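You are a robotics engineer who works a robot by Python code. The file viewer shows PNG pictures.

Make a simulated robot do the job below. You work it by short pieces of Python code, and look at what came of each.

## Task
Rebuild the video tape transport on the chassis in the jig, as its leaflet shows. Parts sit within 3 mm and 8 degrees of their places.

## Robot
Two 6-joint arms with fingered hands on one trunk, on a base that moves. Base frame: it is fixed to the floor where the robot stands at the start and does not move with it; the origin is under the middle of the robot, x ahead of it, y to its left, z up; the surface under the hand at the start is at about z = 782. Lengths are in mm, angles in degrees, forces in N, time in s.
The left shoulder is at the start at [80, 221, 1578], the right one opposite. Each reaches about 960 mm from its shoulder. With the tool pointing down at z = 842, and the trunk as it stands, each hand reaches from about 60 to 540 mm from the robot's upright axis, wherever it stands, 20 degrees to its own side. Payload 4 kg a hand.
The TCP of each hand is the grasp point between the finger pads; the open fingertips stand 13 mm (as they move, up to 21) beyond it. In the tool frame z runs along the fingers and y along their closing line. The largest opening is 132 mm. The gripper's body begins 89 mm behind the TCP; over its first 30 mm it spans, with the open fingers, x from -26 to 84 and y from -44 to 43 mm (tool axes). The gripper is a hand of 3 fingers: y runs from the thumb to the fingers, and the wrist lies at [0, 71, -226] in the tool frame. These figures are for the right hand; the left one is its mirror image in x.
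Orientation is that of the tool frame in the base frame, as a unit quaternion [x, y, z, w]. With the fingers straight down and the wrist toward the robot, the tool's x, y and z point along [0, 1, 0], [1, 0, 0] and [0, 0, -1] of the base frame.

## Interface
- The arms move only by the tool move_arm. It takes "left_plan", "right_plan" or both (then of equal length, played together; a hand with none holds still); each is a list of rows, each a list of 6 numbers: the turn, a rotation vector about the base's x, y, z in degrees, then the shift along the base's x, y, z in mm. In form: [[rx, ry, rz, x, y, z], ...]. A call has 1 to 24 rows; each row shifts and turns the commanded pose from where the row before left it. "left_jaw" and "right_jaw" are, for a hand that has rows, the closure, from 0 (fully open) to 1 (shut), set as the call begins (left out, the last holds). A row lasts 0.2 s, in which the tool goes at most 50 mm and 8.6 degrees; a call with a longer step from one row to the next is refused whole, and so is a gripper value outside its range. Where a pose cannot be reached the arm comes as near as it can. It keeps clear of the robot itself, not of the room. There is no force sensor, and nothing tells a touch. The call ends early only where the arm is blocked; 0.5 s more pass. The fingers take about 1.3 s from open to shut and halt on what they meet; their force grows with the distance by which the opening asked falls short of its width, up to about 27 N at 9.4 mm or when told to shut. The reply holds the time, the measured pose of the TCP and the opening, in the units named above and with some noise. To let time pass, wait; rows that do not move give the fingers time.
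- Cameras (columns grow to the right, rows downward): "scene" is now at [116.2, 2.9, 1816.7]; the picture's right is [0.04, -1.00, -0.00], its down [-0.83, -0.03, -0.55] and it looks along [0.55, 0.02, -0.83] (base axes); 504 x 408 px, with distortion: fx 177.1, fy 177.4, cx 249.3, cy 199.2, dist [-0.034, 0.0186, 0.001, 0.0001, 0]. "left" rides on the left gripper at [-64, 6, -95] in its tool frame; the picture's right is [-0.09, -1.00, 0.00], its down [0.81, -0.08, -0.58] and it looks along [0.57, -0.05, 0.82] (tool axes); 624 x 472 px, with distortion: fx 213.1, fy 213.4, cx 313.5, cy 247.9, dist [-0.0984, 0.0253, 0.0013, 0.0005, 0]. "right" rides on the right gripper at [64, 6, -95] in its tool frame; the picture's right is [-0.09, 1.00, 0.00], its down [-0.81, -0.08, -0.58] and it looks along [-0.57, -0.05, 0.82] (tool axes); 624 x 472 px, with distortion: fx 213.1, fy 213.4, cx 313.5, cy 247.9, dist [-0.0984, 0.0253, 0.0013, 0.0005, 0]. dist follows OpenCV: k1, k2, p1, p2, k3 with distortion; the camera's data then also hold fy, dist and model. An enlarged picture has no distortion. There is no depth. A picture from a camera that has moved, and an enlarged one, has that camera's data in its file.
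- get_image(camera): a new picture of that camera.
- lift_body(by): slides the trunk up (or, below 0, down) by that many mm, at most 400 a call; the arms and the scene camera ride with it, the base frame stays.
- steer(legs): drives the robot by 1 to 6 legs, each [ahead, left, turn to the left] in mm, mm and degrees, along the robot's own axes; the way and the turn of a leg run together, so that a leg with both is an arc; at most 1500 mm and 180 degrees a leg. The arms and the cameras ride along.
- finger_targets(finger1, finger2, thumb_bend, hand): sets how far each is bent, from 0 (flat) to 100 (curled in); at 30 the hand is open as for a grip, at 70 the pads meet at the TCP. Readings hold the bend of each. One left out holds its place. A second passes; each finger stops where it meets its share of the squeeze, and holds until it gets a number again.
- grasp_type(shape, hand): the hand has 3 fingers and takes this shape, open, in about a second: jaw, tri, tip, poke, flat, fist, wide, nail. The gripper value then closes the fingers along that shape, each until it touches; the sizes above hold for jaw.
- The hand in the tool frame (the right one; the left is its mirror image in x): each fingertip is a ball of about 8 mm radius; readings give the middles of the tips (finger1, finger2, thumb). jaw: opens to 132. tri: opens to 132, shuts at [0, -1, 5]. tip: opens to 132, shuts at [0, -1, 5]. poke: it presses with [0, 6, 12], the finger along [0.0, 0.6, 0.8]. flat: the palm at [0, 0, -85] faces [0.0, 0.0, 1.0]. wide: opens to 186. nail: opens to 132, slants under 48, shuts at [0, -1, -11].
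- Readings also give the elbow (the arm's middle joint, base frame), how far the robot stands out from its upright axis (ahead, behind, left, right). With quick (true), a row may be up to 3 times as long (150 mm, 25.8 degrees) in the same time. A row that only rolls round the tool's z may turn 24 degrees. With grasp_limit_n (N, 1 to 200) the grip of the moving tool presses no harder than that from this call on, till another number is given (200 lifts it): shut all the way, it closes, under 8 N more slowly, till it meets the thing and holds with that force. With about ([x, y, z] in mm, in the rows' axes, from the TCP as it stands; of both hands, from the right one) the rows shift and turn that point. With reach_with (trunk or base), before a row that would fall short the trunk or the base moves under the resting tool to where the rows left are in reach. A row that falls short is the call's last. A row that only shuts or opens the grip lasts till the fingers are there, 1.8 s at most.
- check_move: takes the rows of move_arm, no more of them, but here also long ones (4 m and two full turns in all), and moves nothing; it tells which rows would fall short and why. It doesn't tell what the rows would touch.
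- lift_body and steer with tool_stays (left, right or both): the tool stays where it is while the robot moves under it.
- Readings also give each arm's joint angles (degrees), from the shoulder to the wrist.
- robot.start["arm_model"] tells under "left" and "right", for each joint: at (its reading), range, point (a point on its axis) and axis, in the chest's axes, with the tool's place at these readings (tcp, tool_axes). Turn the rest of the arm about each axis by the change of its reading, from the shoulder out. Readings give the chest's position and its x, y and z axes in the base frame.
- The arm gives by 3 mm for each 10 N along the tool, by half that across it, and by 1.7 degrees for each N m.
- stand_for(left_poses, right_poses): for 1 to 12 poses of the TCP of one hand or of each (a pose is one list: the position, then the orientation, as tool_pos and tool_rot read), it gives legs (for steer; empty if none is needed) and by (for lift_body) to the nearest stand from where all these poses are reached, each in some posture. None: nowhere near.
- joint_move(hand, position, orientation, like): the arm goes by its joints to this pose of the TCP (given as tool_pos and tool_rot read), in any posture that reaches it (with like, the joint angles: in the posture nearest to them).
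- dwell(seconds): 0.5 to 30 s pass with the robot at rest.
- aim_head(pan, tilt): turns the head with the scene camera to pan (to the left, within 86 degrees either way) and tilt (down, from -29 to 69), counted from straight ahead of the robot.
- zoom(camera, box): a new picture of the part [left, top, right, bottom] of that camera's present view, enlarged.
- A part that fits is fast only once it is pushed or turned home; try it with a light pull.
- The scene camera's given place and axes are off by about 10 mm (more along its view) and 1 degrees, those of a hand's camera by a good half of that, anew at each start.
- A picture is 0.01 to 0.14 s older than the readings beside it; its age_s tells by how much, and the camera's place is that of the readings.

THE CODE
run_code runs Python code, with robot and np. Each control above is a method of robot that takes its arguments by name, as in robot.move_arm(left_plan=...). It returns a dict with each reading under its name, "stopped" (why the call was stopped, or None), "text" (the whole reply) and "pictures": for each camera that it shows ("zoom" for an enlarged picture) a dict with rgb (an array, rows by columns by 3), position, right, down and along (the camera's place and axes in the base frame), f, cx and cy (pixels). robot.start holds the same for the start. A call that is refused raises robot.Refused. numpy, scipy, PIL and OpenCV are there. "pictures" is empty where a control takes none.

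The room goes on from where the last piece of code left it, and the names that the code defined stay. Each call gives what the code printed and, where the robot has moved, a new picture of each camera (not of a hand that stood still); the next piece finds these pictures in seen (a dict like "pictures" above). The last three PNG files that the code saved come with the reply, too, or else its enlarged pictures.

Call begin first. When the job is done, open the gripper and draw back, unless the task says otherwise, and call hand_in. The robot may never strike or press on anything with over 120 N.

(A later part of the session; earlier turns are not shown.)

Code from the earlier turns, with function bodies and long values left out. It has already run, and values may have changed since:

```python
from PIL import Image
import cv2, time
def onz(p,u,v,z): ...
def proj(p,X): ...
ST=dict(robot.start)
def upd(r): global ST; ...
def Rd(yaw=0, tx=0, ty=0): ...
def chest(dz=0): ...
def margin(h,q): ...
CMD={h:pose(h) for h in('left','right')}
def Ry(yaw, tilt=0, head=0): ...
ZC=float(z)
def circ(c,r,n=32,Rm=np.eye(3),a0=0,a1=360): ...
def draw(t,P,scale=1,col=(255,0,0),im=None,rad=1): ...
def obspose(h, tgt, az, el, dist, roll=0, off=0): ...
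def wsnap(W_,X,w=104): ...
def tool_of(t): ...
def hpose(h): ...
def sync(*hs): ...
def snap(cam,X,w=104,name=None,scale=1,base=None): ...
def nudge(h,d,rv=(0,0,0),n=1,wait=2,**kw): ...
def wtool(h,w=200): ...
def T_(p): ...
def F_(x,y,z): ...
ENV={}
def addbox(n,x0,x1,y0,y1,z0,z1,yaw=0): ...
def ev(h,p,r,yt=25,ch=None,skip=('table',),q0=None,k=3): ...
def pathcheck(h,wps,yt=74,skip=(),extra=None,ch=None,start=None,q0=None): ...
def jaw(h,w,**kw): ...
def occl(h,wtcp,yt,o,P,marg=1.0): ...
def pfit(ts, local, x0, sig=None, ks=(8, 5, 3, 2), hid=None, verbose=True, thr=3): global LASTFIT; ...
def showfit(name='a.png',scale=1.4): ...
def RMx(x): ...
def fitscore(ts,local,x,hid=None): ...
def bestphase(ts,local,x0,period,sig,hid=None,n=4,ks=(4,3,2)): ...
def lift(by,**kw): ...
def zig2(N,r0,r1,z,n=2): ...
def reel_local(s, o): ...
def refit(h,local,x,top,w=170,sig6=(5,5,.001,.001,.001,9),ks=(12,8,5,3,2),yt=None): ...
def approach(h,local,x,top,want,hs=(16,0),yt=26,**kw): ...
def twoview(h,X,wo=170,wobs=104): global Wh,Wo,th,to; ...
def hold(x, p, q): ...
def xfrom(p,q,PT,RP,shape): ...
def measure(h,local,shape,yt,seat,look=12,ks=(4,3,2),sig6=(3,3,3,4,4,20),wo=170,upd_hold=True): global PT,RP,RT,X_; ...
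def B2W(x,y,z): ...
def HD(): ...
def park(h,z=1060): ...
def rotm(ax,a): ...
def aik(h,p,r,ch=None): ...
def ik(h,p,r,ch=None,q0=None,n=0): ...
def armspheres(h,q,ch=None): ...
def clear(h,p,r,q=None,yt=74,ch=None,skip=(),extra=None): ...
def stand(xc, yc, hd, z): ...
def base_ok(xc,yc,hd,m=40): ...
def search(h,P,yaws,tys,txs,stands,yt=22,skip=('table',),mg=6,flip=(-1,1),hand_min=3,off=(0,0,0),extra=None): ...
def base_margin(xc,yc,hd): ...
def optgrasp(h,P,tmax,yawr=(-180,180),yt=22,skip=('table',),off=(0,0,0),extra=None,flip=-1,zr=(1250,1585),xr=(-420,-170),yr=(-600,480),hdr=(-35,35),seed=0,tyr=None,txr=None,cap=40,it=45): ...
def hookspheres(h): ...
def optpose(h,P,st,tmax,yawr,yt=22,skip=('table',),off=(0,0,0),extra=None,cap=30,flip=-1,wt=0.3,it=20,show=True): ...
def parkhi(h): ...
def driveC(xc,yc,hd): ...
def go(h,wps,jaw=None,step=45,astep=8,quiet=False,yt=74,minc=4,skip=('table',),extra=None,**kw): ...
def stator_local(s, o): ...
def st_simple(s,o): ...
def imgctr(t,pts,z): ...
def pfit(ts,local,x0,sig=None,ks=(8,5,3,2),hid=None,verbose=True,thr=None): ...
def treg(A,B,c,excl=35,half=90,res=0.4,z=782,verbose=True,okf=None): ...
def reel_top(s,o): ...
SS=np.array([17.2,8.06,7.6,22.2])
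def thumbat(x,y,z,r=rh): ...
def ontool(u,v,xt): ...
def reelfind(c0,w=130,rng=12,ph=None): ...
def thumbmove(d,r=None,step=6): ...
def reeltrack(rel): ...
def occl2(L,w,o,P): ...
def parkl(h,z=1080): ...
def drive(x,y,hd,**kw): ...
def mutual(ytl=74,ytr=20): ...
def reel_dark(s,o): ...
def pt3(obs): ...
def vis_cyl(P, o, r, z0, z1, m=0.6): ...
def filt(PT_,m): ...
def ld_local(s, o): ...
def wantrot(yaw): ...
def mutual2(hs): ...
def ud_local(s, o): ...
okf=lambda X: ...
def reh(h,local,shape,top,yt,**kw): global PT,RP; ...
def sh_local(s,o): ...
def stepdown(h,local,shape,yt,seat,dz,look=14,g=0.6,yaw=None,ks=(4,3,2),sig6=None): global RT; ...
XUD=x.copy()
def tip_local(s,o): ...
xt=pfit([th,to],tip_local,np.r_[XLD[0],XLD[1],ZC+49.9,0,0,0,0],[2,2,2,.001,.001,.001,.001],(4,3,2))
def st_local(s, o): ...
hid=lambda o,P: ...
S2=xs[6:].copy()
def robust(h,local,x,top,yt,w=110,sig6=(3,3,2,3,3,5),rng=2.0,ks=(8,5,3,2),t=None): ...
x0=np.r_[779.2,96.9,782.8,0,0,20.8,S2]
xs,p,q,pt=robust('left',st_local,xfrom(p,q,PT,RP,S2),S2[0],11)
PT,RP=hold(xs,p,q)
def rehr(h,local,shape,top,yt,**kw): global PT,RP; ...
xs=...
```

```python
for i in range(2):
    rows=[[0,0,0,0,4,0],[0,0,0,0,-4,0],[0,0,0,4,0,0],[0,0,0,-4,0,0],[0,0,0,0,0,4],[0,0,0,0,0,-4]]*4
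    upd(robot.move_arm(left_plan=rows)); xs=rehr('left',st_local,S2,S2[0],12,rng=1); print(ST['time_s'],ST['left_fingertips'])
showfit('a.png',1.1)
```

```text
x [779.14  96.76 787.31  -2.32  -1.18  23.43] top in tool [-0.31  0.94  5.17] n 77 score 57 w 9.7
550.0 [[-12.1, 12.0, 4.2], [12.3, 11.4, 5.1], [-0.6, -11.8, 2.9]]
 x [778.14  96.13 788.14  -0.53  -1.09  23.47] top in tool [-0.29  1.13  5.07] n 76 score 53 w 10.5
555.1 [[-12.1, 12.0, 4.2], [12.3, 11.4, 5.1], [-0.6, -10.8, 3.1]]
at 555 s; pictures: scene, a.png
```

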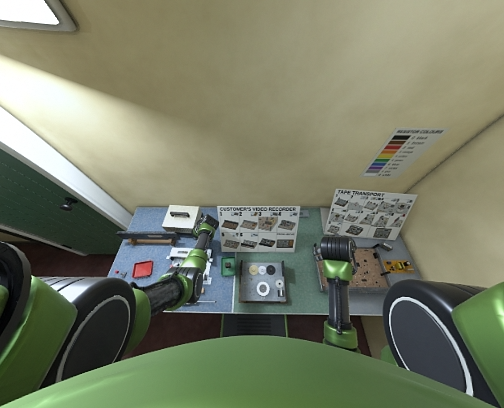

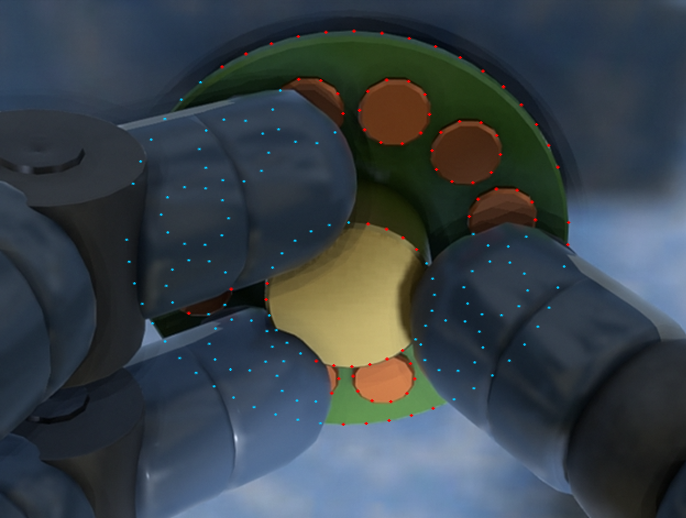

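```python
ENV.pop('stator',None)
sync('left'); p,q=CMD['left']
ex=np.array([[16*np.cos(a),16*np.sin(a),15,7.5] for a in np.linspace(0,2*np.pi,9)[:-1]])
rs2=Rd(-100)
go('left',[(p+[0,0,40],None),([p[0],p[1],925],None),(F_(60,290,930),rs2),(F_(30,75,935),rs2)],yt=12,step=22,extra=ex)
xs=rehr('left',st_local,S2,S2[0],12,rng=1)
driveC(-450,-30,0)
xs=rehr('left',st_local,S2,S2[0],12,rng=1); showfit('a.png',1.1); print(T_(xs[:3]))
```

```text
left at [ 665.78 -166.89  936.09] err [ 1.43 -0.43  1.09] [-0.06  0.01  0.37] w 5.1 q [-45, -3, 0, 93, -36, -110, -65] t 560.0
   clearance (20.0, 'other', 'load')
 x [ 665.88 -167.72  912.99   -4.63   -0.6    11.62] top in tool [-0.29 -0.62  5.94] n 27 score 12 w 5.1
base [190.1, -302.7, 4.1] t 562.3 L [ 535.49 -243.94  936.41] R [ 546.56 -579.69 1079.88]
 x [ 535.52 -245.71  914.67   -8.46    1.67   10.35] top in tool [ 0.39 -0.81  4.82] n 20 score 10 w 6.0
[-103.95    4.75  914.67]
at 562 s; pictures: scene, right, left, a.png
```

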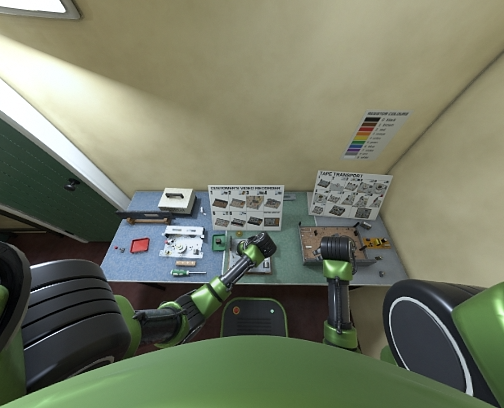

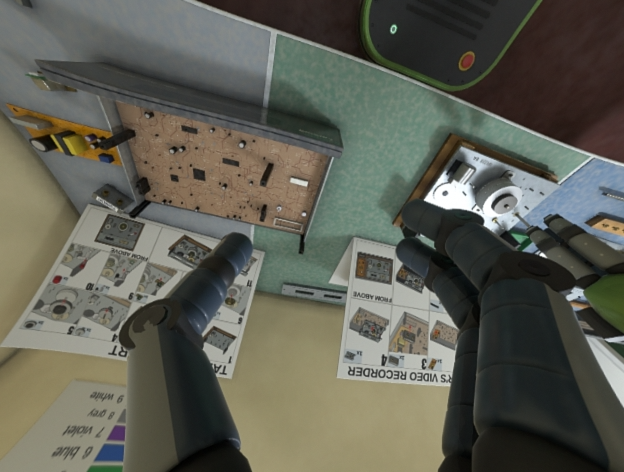

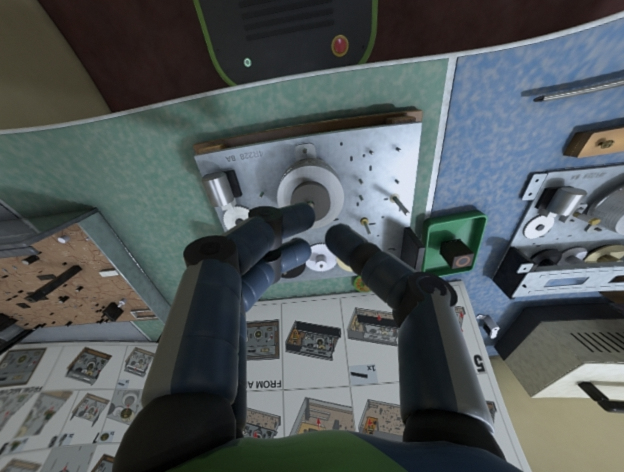

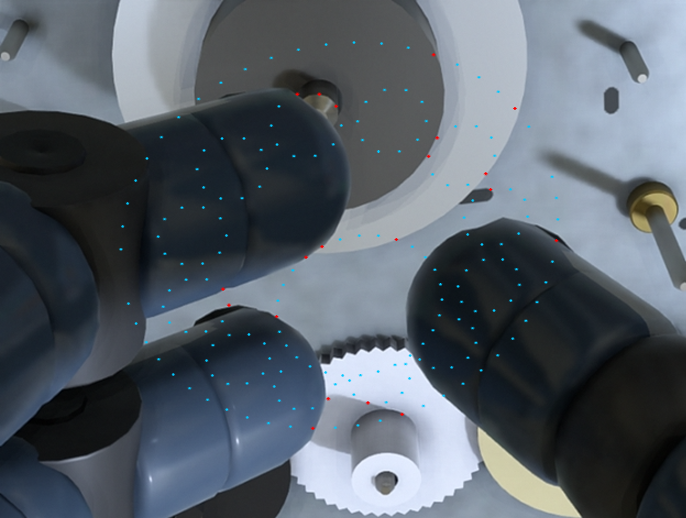

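```python
c=robot.get_image(camera='left')['pictures']['left']
Image.fromarray(c['rgb']).save('c.png')
z=robot.zoom(camera='left',box=[310,235,430,325])['pictures']['zoom']; Image.fromarray(z['rgb']).save('a.png')
z=robot.zoom(camera='scene',box=[180,200,290,285])['pictures']['zoom']; Image.fromarray(z['rgb']).save('b.png')
```

```text
at 562 s; pictures: c.png, a.png, b.png
```

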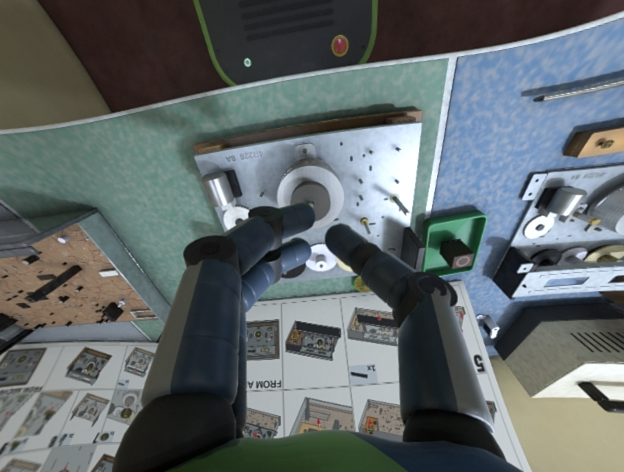

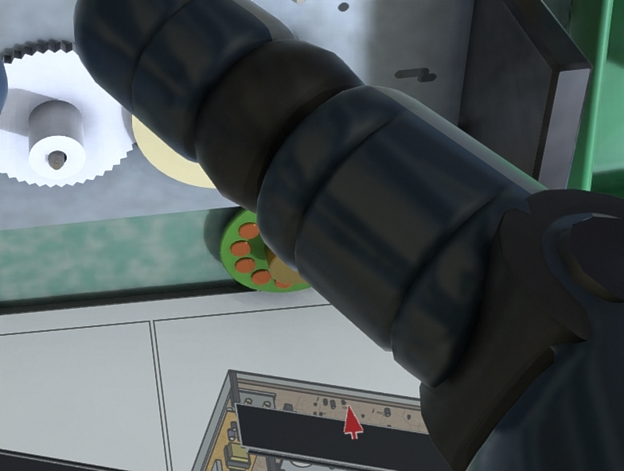

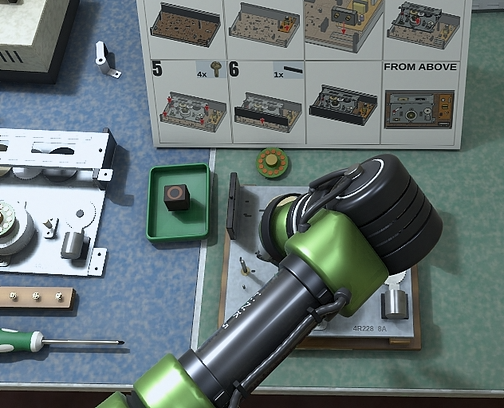

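```python
jaw('left',70)
sync('left'); go('left',[(F_(-20,40,930),Rd(-90))],yt=44)
W_=wtool('left',180); print(W_['n'],W_['wtcp'][0]-hpose('left')[0])
t=wsnap(W_,F_(40,45,810),260); 
P=np.vstack([circ(F_(0,45.5,ZC+8),25.5,40)[0],circ(F_(0,0,ZC+5),20,30)[0],circ(F_(0,-45.5,ZC+8),25.5,40)[0]])
Image.fromarray(draw(t,P,1.5)).save('a.png')
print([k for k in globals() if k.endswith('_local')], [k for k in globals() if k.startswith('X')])
print(T_(ENV['s1board'][0]),ENV['s1board'][2],[k for k in ENV])
```

```text
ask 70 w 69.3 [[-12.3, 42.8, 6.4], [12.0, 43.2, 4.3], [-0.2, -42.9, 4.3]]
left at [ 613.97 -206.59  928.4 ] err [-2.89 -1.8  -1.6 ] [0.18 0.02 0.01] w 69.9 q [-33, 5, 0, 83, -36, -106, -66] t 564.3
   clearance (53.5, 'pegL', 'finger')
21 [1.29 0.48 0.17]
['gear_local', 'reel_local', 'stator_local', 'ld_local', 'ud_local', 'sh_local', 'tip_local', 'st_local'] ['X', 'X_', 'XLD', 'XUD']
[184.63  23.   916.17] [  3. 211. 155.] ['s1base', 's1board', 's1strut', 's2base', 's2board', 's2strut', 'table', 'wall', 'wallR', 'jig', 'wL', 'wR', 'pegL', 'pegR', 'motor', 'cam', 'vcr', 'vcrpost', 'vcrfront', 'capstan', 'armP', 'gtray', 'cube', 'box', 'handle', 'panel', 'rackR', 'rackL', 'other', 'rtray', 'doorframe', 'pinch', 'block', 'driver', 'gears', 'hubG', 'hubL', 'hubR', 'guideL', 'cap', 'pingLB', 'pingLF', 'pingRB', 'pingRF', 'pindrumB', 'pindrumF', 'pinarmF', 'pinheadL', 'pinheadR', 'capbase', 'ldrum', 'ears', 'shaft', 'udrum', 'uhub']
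at 564 s; pictures: scene, left, a.png
```

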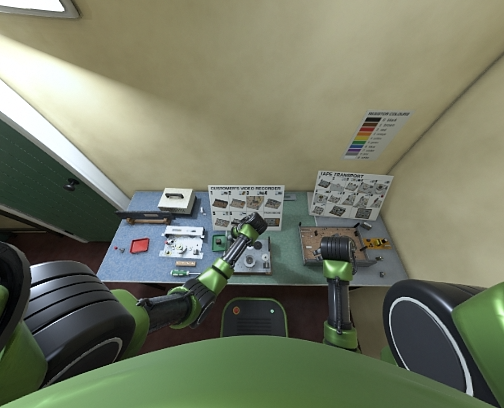

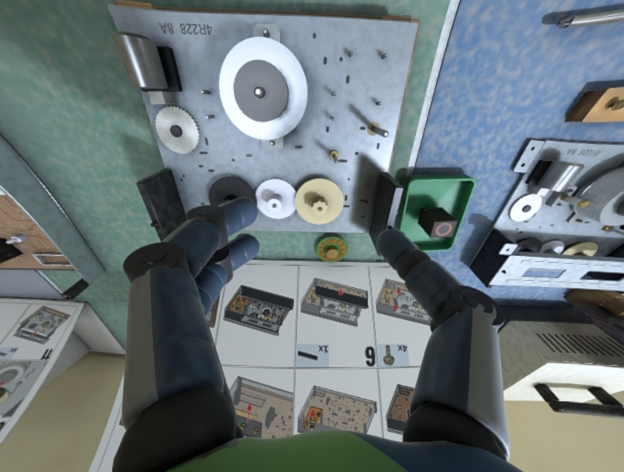

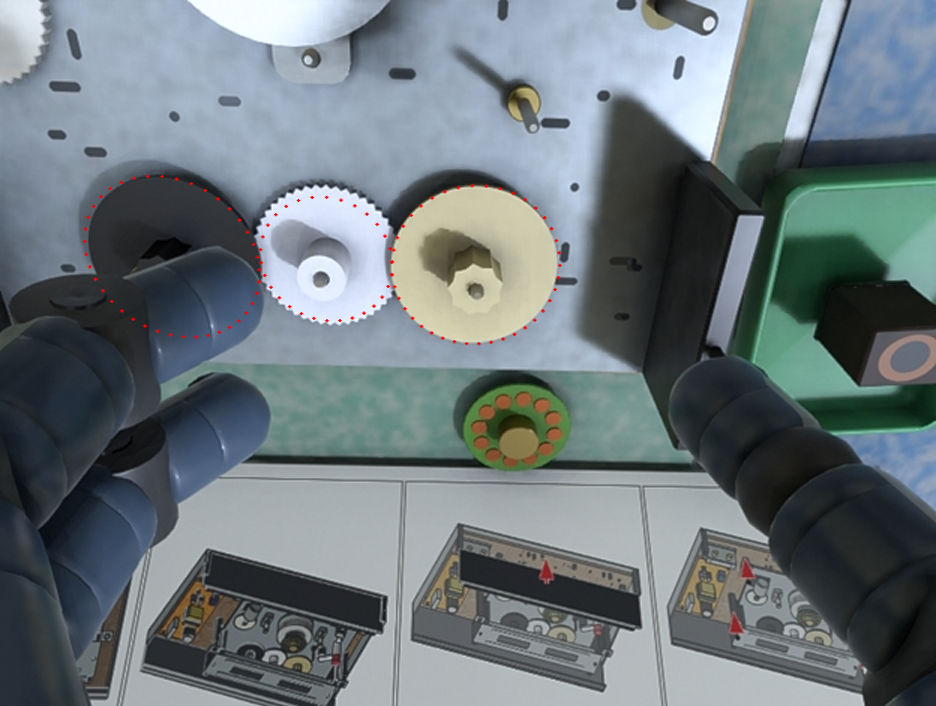

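```python
tt=wsnap(W_,F_(88,65,790),120)
g=onz(tt,np.array([[312,236]]),790) if False else None
best=None
for dx in range(-12,13,4):
    for dy in range(-12,13,4):
        x=pfit([tt],st_simple,np.r_[F_(88+dx,65+dy,782.3),0,0,0,SS],[5,5,.001,.001,.001,.001]+[.001]*4,(12,8,4,2),None,False); s_=fitscore([tt],st_simple,x,None)
        if best is None or s_>best[0]: best=(s_,x)
x=bestphase([tt],st_local,np.r_[best[1][:6],S2],30,[2,2,1,.001,.001,20]+[.001]*8,None,n=4,ks=(6,4,3,2))
xs=pfit([tt],st_local,x,[2,2,2,3,3,20]+[.001]*8,(3,2)); showfit('a.png',1.2); print(T_(xs[:3]))
addbox('stator',T_(xs[:3])[0]-23,T_(xs[:3])[0]+23,T_(xs[:3])[1]-23,T_(xs[:3])[1]+23,782,800)
res=[]
for sub in [(-20,-40,960),(0,-80,960),(20,-100,980),(-20,-120,960),(0,-140,940)]:
  for yaw in(-90,-80,-70):
    Pl=F_(*sub); el_=ev('left',Pl,Rd(yaw),30)
    if el_ is None or el_[1][0][0]<20: continue
    for dist in (210,260):
      for el in (0,10):
        for roll in (-10,10,30):
          az=yaw+90+8; po_,ro_=obspose('right',Pl,az,el,dist,roll); e=ev('right',po_,ro_,50)
          if e and margin('right',np.array(e[0],float))>5 and e[1][0][0]>30:
              m=mutual2([('left',Pl,Rd(yaw),30),('right',po_,ro_,50)])
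              if m>25: res.append((sub,yaw,dist,el,roll,el_[0],e[0],round(m)))
for r_ in res[:25]: print(r_)
```

```text
pose [ 720.84 -169.44  779.41    0.03   -0.02   28.97   17.11    7.98    7.6    22.2    15.67    3.29    8.67    6.62] sd [0.6  0.18 0.78 0.37 0.37 0.29] n [189] med px 0.41 inl 0.84
[ 86.16  68.16 779.41]
((-20, -40, 960), -90, 210, 0, 10, [-41, 13, 0, 77, -34, -113, -61], [-75, -17, 0, 94, -56, -102, 2], 34)
((-20, -40, 960), -90, 210, 0, 30, [-41, 13, 0, 77, -34, -113, -61], [-70, -24, 0, 101, -49, -85, 14], 48)
((-20, -40, 960), -90, 210, 10, 30, [-41, 13, 0, 77, -34, -113, -61], [-63, -24, 0, 109, -40, -89, -1], 29)
((-20, -40, 960), -90, 260, 0, 30, [-41, 13, 0, 77, -34, -113, -61], [-84, -26, 0, 102, -46, -95, 23], 77)
((-20, -40, 960), -90, 260, 10, 30, [-41, 13, 0, 77, -34, -113, -61], [-75, -27, 0, 113, -39, -97, 8], 58)
((0, -80, 960), -90, 210, 0, -10, [-43, 20, 0, 67, -33, -112, -57], [-71, -14, 0, 87, -67, -107, -11], 50)
((0, -80, 960), -90, 210, 0, 10, [-43, 20, 0, 67, -33, -112, -57], [-67, -21, 0, 97, -58, -95, -1], 52)
((0, -80, 960), -90, 210, 0, 30, [-43, 20, 0, 67, -33, -112, -57], [-60, -28, 0, 103, -50, -77, 8], 48)
((0, -80, 960), -90, 210, 10, 30, [-43, 20, 0, 67, -33, -112, -57], [-53, -27, 0, 111, -41, -81, -8], 29)
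((0, -80, 960), -90, 260, 0, 10, [-43, 20, 0, 67, -33, -112, -57], [-79, -24, 0, 99, -54, -104, 7], 78)
((0, -80, 960), -90, 260, 0, 30, [-43, 20, 0, 67, -33, -112, -57], [-75, -31, 0, 105, -48, -87, 19], 77)
((0, -80, 960), -90, 260, 10, 10, [-43, 20, 0, 67, -33, -112, -57], [-72, -25, 0, 110, -49, -105, -9], 37)
((0, -80, 960), -90, 260, 10, 30, [-43, 20, 0, 67, -33, -112, -57], [-65, -32, 0, 115, -40, -89, 2], 58)
((20, -100, 980), -90, 210, 0, -10, [-43, 25, 0, 63, -33, -112, -57], [-65, -17, 0, 93, -70, -103, -16], 47)
((20, -100, 980), -90, 210, 0, 10, [-43, 25, 0, 63, -33, -112, -57], [-60, -24, 0, 102, -60, -90, -7], 50)
((20, -100, 980), -90, 210, 0, 30, [-43, 25, 0, 63, -33, -112, -57], [-51, -30, 0, 108, -50, -72, 0], 48)
((20, -100, 980), -90, 210, 10, 30, [-43, 25, 0, 63, -33, -112, -57], [-44, -28, 0, 115, -40, -78, -17], 29)
((20, -100, 980), -90, 260, 0, 10, [-43, 25, 0, 63, -33, -112, -57], [-72, -27, 0, 104, -57, -100, 1], 77)
((20, -100, 980), -90, 260, 0, 30, [-43, 25, 0, 63, -33, -112, -57], [-65, -34, 0, 110, -50, -81, 11], 77)
((20, -100, 980), -90, 260, 10, 10, [-43, 25, 0, 63, -33, -112, -57], [-65, -27, 0, 114, -52, -101, -16], 38)
((20, -100, 980), -90, 260, 10, 30, [-43, 25, 0, 63, -33, -112, -57], [-56, -34, 0, 120, -40, -84, -7], 58)
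((-20, -120, 960), -90, 210, 0, -10, [-47, 23, 0, 63, -31, -113, -52], [-73, -21, 0, 92, -66, -108, -9], 56)
((-20, -120, 960), -90, 210, 0, 10, [-47, 23, 0, 63, -31, -113, -52], [-68, -28, 0, 101, -58, -94, 2], 58)
((-20, -120, 960), -90, 210, 0, 30, [-47, 23, 0, 63, -31, -113, -52], [-58, -34, 0, 107, -51, -74, 10], 48)
((-20, -120, 960), -90, 210, 10, 10, [-47, 23, 0, 63, -31, -113, -52], [-60, -28, 0, 110, -52, -94, -14], 33)
at 564 s; pictures: a.png
```

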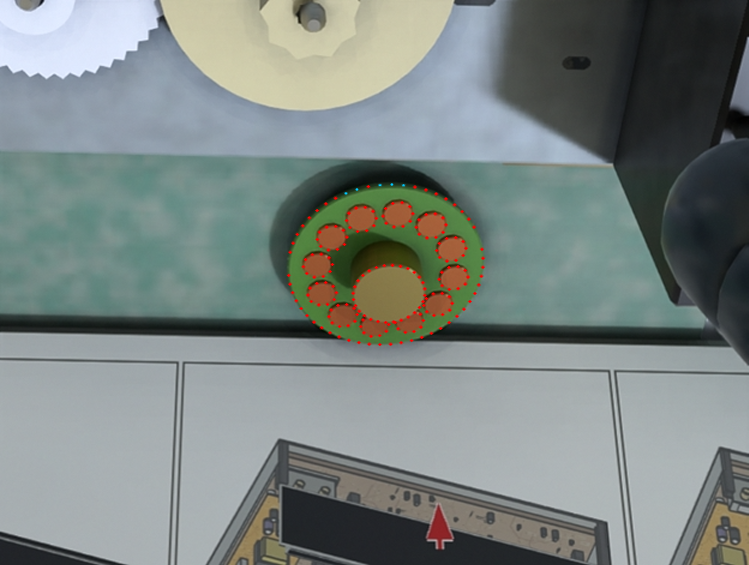

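```python
Pl=F_(0,-80,965); rl=Rd(-94)
po_,ro_=obspose('right',Pl,6,0,230,12)
wpr2=[([480,-500,1020],Ry(115,30,20)),(po_,ro_)]
print(ev('left',Pl,rl,30),ev('right',po_,ro_,50),mutual2([('left',Pl,rl,44),('right',po_,ro_,50)]),mutual2([('left',Pl,rl,44),('right',np.array(wpr2[0][0],float),wpr2[0][1],50)]))
print(pathcheck('right',wpr2,50,('table',)))
go('left',[(Pl,rl)],yt=44)
go('right',wpr2,yt=50)
def side(w=95):
    p,q=hpose('left'); t=snap('right',p+q.apply([0,0,-5]),w)
    G=np.array([[0,y,z] for y in range(-40,41,10) for z in range(-30,21,5)],float)
    im=draw(t,p+q.apply(G),1.0); return im,t
ims=[]
jaw('left',14); ims.append(side()[0])
upd(robot.grasp_type(shape='nail',hand='left'))
for w in (44,24,10):
    jaw('left',w); ims.append(side()[0])
Image.fromarray(np.vstack([np.hstack(ims[:2]),np.hstack(ims[2:])])[::-1,::-1]).save('a.png')
```

```text
([-43, 19, 0, 69, -34, -111, -61], [(81.0, 'pegR', 'finger'), (88.0, 'wR', 'finger'), (109.7, 'hubR', 'finger')]) ([-72, -22, 0, 99, -55, -100, 4], [(91.5, 'shaft', 'finger'), (92.6, 'uhub', 'finger'), (101.5, 'udrum', 'finger')]) 50.76266642241467 137.41711820518339
[((132.8, 'vcrfront', 'finger'), 11), ((91.5, 'shaft', 'finger'), 15)]
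left at [ 643.03 -323.29  963.21] err [-2.   -0.14 -1.79] [ 0.05 -0.1  -0.17] w 69.9 q [-44, 19, 0, 70, -34, -111, -61] t 565.7
   clearance (63.1, 'pegL', 'finger')
right at [ 526.88 -326.45  962.6 ] err [ 0.66  2.49 -2.68] [-0.24  0.1   0.06] w 80.1 q [-73, -22, 0, 99, -55, -101, 4] t 568.0
   clearance (91.5, 'shaft', 'finger')
ask 14 w 12.3 [[-12.5, 16.0, 4.9], [12.1, 14.5, 4.9], [-0.2, -15.7, 5.3]]
ask 44 w 42.8 [[-11.8, 29.0, -10.3], [12.3, 29.3, -10.9], [0.2, -30.9, -12.6]]
ask 24 w 23.6 [[-11.7, 20.4, -11.1], [12.0, 20.1, -11.5], [-0.1, -20.2, -11.0]]
ask 10 w 9.9 [[-11.9, 13.2, -11.5], [12.1, 12.9, -9.9], [0.4, -14.5, -11.2]]
at 576 s; pictures: scene, right, left, a.png
```

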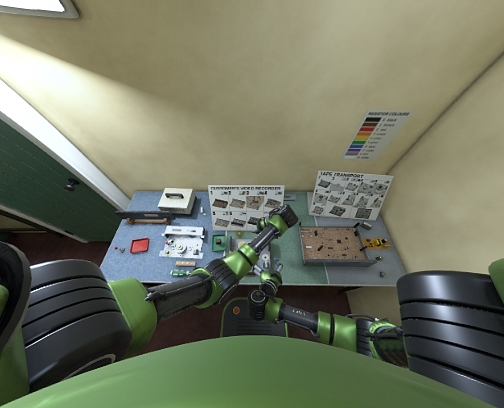

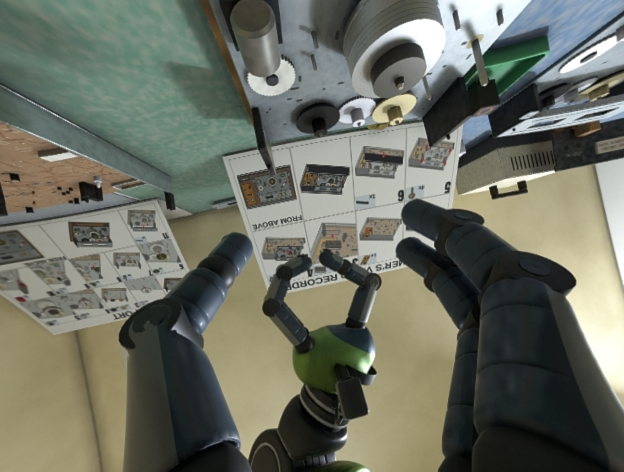

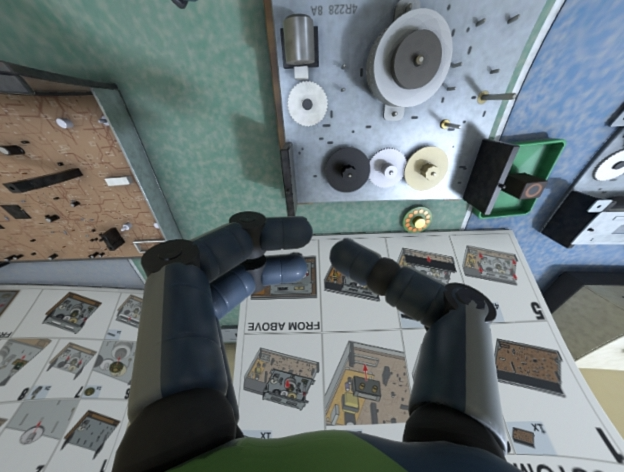

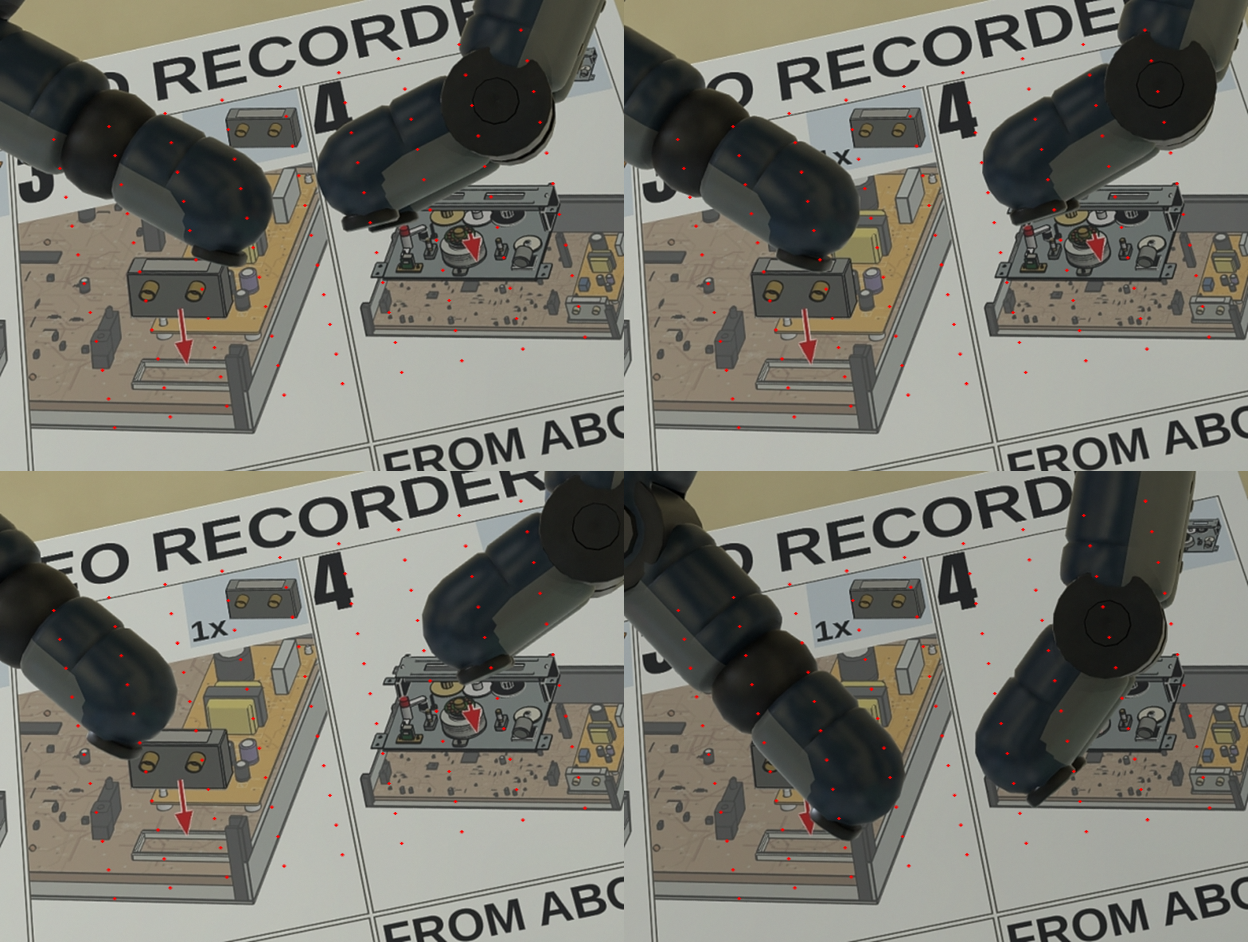

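```python
def rect(t,p,q,x0,half=30,zr=(-22,20),res=0.05):
    ys=np.arange(-half,half,res); zs=np.arange(zr[0],zr[1],res); Y,Z=np.meshgrid(ys,zs)
    P=p+q.apply(np.c_[np.full(Y.size,x0),Y.ravel(),Z.ravel()]); uv=proj(t,P).astype(np.float32)
    im=cv2.remap(t['rgb'],uv[:,0].reshape(Y.shape),uv[:,1].reshape(Y.shape),cv2.INTER_CUBIC); im=np.clip(255*(im/255.)**0.6,0,255).astype(np.uint8)
    for y in range(-half,half,5): im[:,int((y+half)/res)]=im[:,int((y+half)/res)]//2+np.array([120,0,0],np.uint8)
    for z in range(int(np.ceil(zr[0]/5)*5),zr[1],5): im[int((z-zr[0])/res)]=im[int((z-zr[0])/res)]//2+np.array([120,0,0] if z else [0,120,0],np.uint8)
    return im
jaw('left',40); p,q=hpose('left'); tn=snap('right',p+q.apply([0,0,-8]),95); imn=rect(tn,p,q,0,45,(-28,8),0.075)
upd(robot.grasp_type(shape='jaw',hand='left')); jaw('left',11)
p,q=hpose('left'); tj=snap('right',p+q.apply([0,0,2]),70); print(q.inv().apply(tj['position']-p))
Image.fromarray(np.vstack([rect(tj,p,q,0,30,(-10,20)),rect(tj,p,q,-12,30,(-10,20))])).save('a.png'); Image.fromarray(imn).save('b.png')
```

```text
ask 40 w 38.9 [[-12.0, 27.4, -11.3], [11.4, 28.1, -9.8], [0.1, -29.1, -12.0]]
ask 11 w 10.1 [[-11.6, 13.7, 4.7], [11.0, 13.0, 5.4], [0.7, -14.1, 4.6]]
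[-225.19   39.09   -1.11]
at 580 s; pictures: scene, a.png, b.png
```

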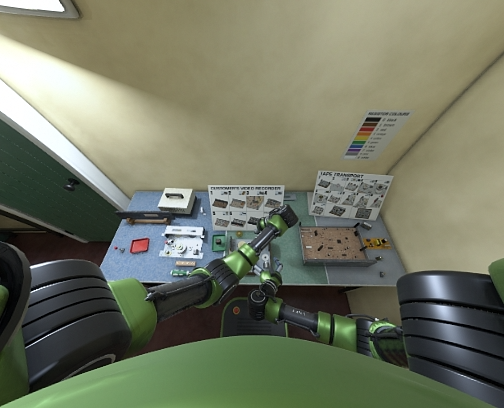

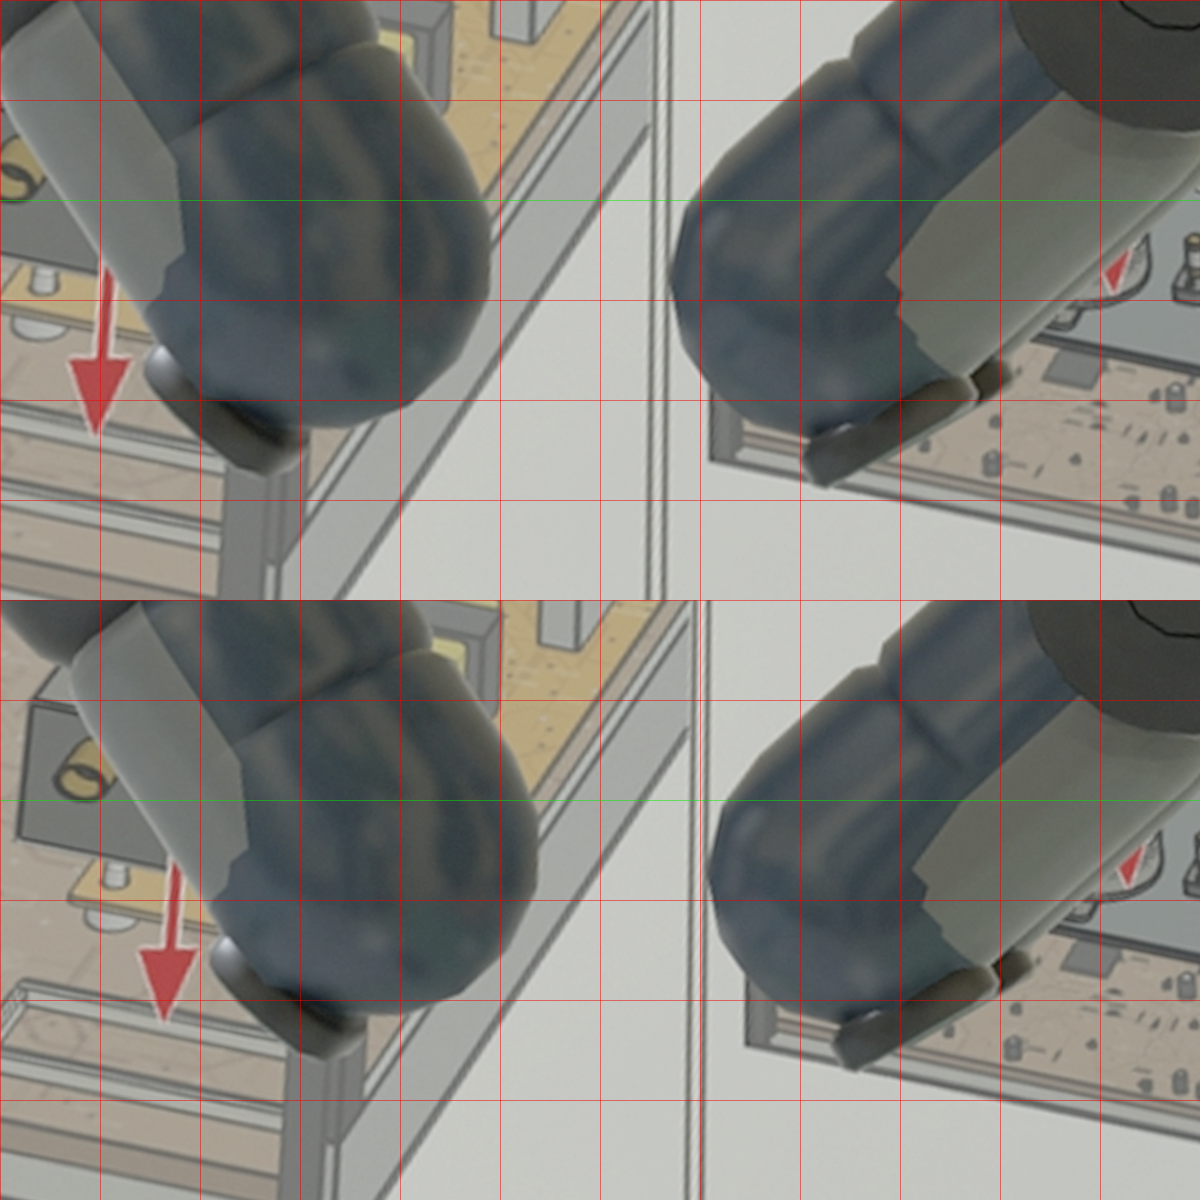

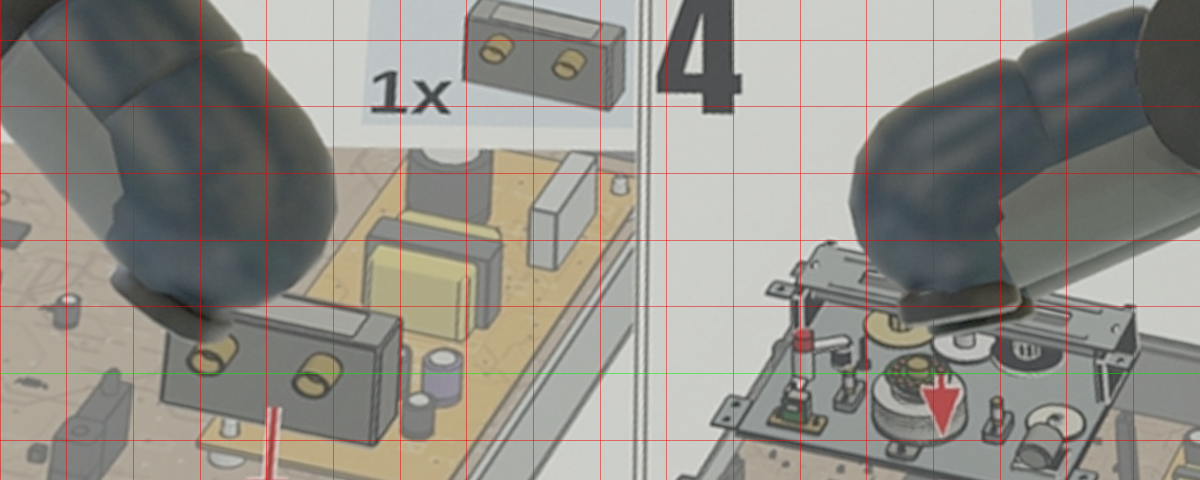

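```python
SSEAT=np.array([xt[0],xt[1],XUD[2]+23.0]); print(SSEAT,SSEAT[2]-ZC)
PS=F_(84,67,804.5)
for yaw in(-86,-92,-100): print(yaw,ev('left',PS,Rd(yaw),18,skip=('table','stator')),ev('left',SSEAT+[0,0,22],Rd(yaw),12,skip=('table','shaft','uhub'))[0])
po,ro=obspose('right',SSEAT+[0,0,6],46,14,290,10)
sync()
print(pathcheck('right',[(po,ro)],50,('table',)),mutual2([('left',SSEAT+[0,0,22],Rd(-92),20),('right',po,ro,50)]))
go('right',[(CMD['right'][0]+[-70,-20,0],None),(po,ro)],yt=50)
rs=Rd(-90)
go('left',[(F_(50,50,940),rs),(PS+[0,0,75],rs),(PS+[0,0,30],rs)],yt=18,jaw=1-18/132,step=30)
xs,p,q,pt=robust('left',st_local,np.r_[PS[0],PS[1],782.3,0,0,29,S2],S2[0],17,rng=3); showfit('a.png',1.2)
```

```text
[ 545.44 -249.93  858.83] 43.21487291477706
-86 None [-43, 3, 0, 77, -29, -107, -49]
-92 None [-44, 2, 0, 78, -32, -105, -54]
-100 None [-45, 1, 0, 79, -34, -101, -60]
[((79.3, 'motor', 'finger'), 18)] 98.62786344527818
right at [ 422.29 -371.21  908.92] err [ 2.12 -1.14  0.79] [ 0.24 -0.31 -0.03] w 80.2 q [-90, -41, 0, 105, -52, -78, -7] t 583.0
   clearance (83.7, 'motor', 'finger')
left at [ 717.41 -170.46  834.85] err [-1.36  0.29  0.35] [0.06 0.23 0.13] w 17.6 q [-23, 29, 0, 31, -38, -79, -56] t 586.4
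   clearance (20.5, 'jig', 'finger')
 x [ 715.72 -169.9   780.18    0.2    -0.1    29.15] top in tool [-1.57 -0.46 37.56] n 162 score 92 w 17.6
at 586 s; pictures: scene, right, left, a.png
```

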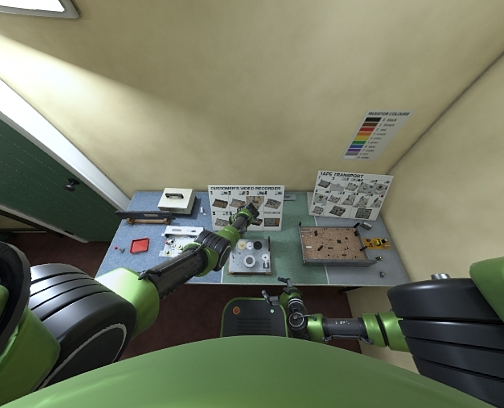

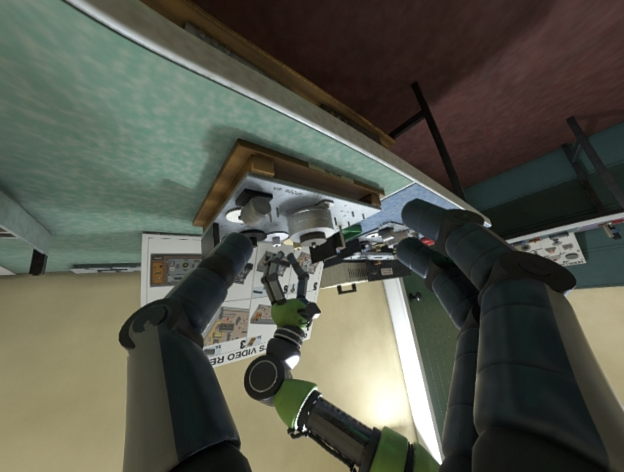

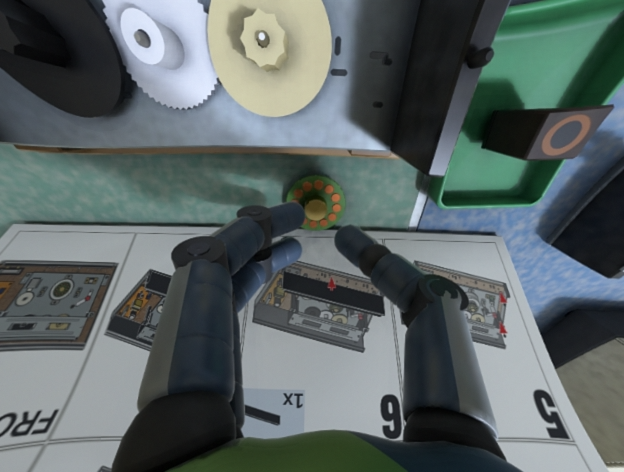

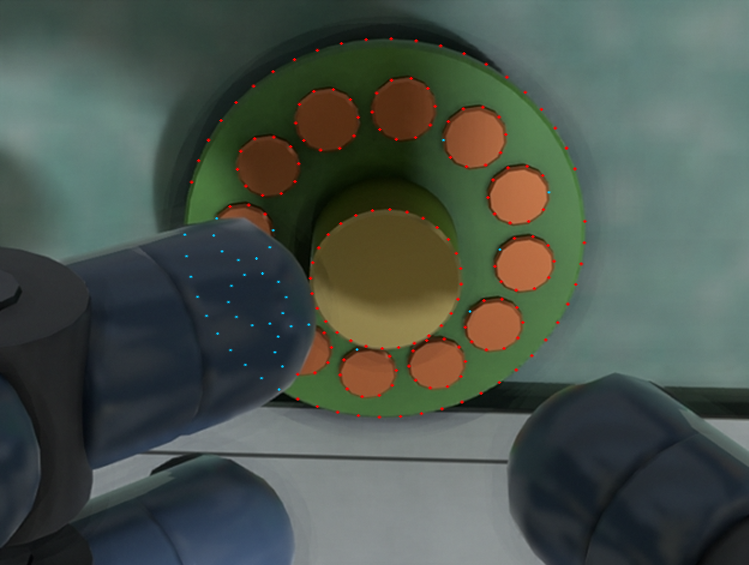

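```python
ch=chest(-45)
print(ev('left',PS,rs,18,ch,skip=('table','stator')),ev('left',SSEAT+[0,0,22],Rd(-95),12,ch,skip=('table','shaft','uhub'))[0],ev('left',F_(0,40,895),Rd(-95),12,ch)[0],ev('right',po,ro,50,ch)[0])
```

```text
([-23, 27, 0, 36, -38, -81, -59], [(8.9, 's1board', 'finger'), (10.1, 's1base', 'finger'), (15.1, 'jig', 'finger')]) [-44, 0, 0, 88, -34, -110, -60] [-31, 7, 0, 81, -38, -103, -72] [-87, -44, 0, 114, -52, -79, -15]
at 586 s; pictures: none, as the robot has not moved
```

```python
lift(-45,tool_stays='both')
rs=Rd(-93)
go('left',[(xs[:3]+[0,0,17+25],rs)],yt=18,skip=('table','stator'))
xs,p,q,pt=robust('left',st_local,xs,S2[0],17,rng=2.5)
for want in (14,8):
    d=pt-q.apply([0,1.8,want])-p; print('d',d); nudge('left',d,n=2)
    xs,p,q,pt=robust('left',st_local,xs,S2[0],17)
showfit('a.png',1.2); print((rs*q.inv()).as_rotvec(degrees=True),ST['left_fingertips'])
```

```text
chest [192.4, -303.2, 1533.1] L [ 717.44 -170.78  834.97] R [ 420.84 -369.75  910.45]
left at [ 716.05 -168.55  823.77] err [0.33 1.36 1.58] [ 0.16 -0.14  0.13] w 17.6 q [-24, 22, 0, 48, -38, -85, -65] t 588.3
   clearance (12.9, 'jig', 'finger')
 x [ 716.53 -168.77  782.03   -0.04   -0.08   28.94] top in tool [ 0.4   0.26 24.62] n 147 score 95 w 17.6
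d [  0.51   1.55 -10.62]
 x [ 717.52 -169.39  781.47    0.05   -0.11   29.08] top in tool [ 0.04  1.96 13.96] n 130 score 84 w 17.6
d [ 0.06 -0.15 -5.96]
 x [ 716.65 -169.05  782.04    0.35   -0.2    29.14] top in tool [-0.42  2.54  7.17] n 124 score 75 w 17.6
[-0.37  0.29 -0.15] [[-12.3, 16.9, 5.5], [12.1, 16.8, 5.9], [-0.4, -17.8, 3.6]]
at 590 s; pictures: scene, left, a.png
```

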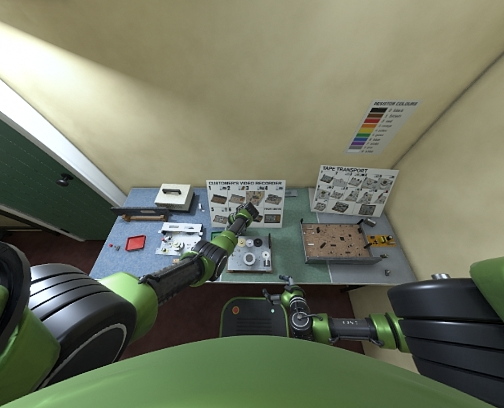

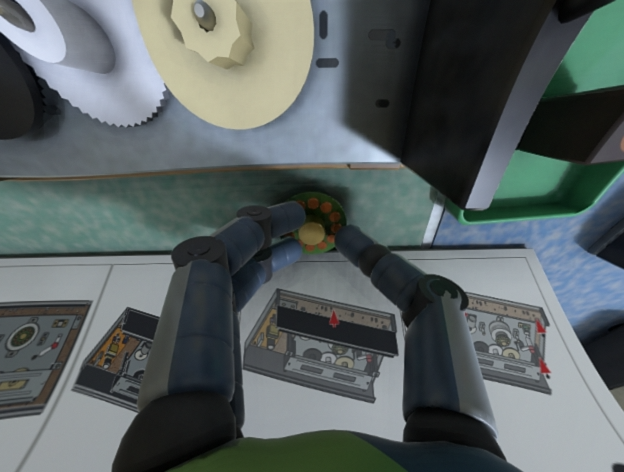

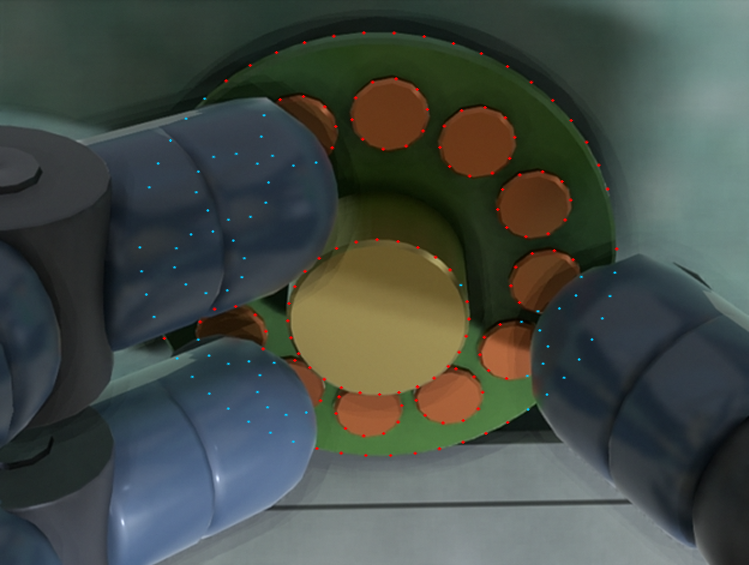

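```python
nudge('left',np.array([0,0,0.5]),rv=(-2.3,0,0))
jaw('left',14,grasp_limit_n=200)
xs,p,q,pt=robust('left',st_local,xs,S2[0],15)
for want in (5.6,4.7):
    d=pt-q.apply([0,1.8,want])-p; d[:2]*=0.6; print('d',d); nudge('left',d)
    xs,p,q,pt=robust('left',st_local,xs,S2[0],15); print(ST['left_fingertips'])
showfit('a.png',1.2)
```

```text
ask 14 w 15.9 [[-12.1, 14.7, 4.7], [12.9, 15.0, 5.1], [-0.2, -16.3, 4.6]]
 x [ 716.94 -169.29  782.14   -0.02   -0.04   29.08] top in tool [-0.93  1.26  8.31] n 108 score 66 w 15.9
d [-0.54  0.29 -2.73]
 x [ 718.21 -170.69  782.21   -1.85   -0.02   29.14] top in tool [-0.88  0.97  5.35] n 106 score 64 w 14.7
[[-12.1, 14.7, 4.7], [12.9, 15.0, 5.1], [-0.2, -16.3, 4.6]]
d [-0.5   0.51 -0.69]
 x [ 717.92 -169.3   781.74   -2.95    0.31   29.21] top in tool [0.28 1.38 4.8 ] n 102 score 67 w 14.6
[[-12.1, 14.7, 4.7], [12.9, 15.0, 5.1], [-0.2, -16.3, 4.6]]
at 593 s; pictures: scene, a.png
```

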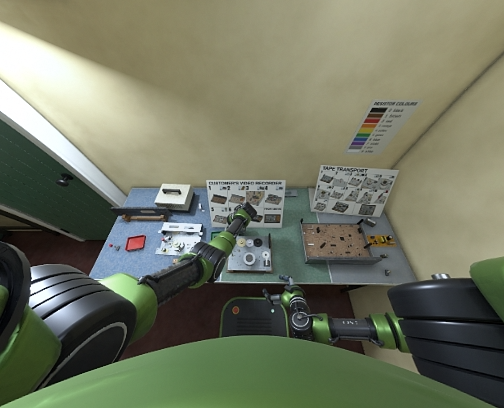

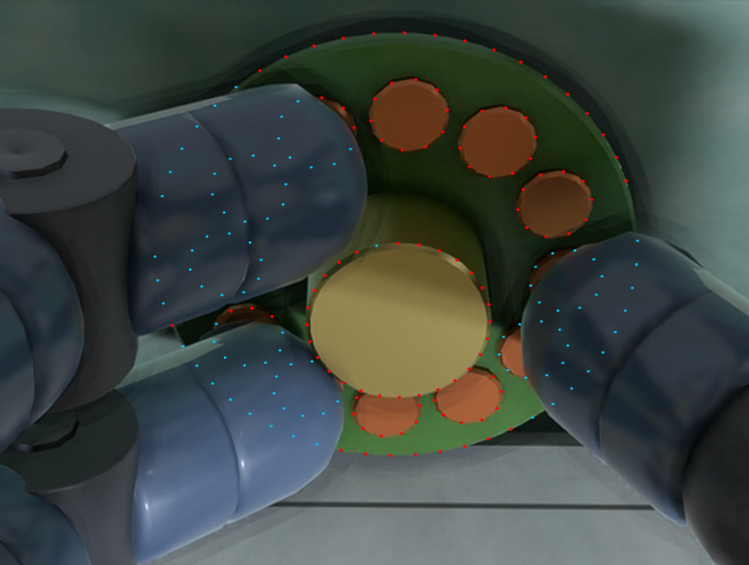

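```python
nudge('left',np.array([0,0,-0.4]),rv=(1.5,0,0))
xs,p,q,pt=robust('left',st_local,xs,S2[0],15)
jaw('left',8.5)
xs,p,q,pt=robust('left',st_local,xs,S2[0],12); PT,RP=hold(xs,p,q); showfit('b.png',1.1)
nudge('left',np.array([-2,0,5.]),n=3)
xs=rehr('left',st_local,S2,S2[0],12,rng=1.5); showfit('a.png',1.1); print(ST['left_fingertips'],RP.as_rotvec(degrees=True))
```

```text
x [ 716.51 -170.57  783.19   -1.49    0.44   29.17] top in tool [0.24 1.47 4.69] n 102 score 65 w 14.6
ask 8.5 w 11.1 [[-12.2, 10.8, 3.4], [12.3, 11.4, 5.4], [0.2, -10.4, 3.0]]
 x [ 716.14 -170.13  783.11   -0.04   -0.36   31.49] top in tool [-0.11  1.62  4.24] n 70 score 45 w 11.1
 x [ 715.25 -170.41  786.7    -3.55   -0.37   32.03] top in tool [-0.19  1.39  4.76] n 73 score 46 w 10.0
[[-12.2, 10.8, 3.4], [12.3, 11.4, 5.4], [0.2, -10.4, 3.0]] [169.02 -53.06   0.63]
at 596 s; pictures: scene, left, b.png, a.png
```

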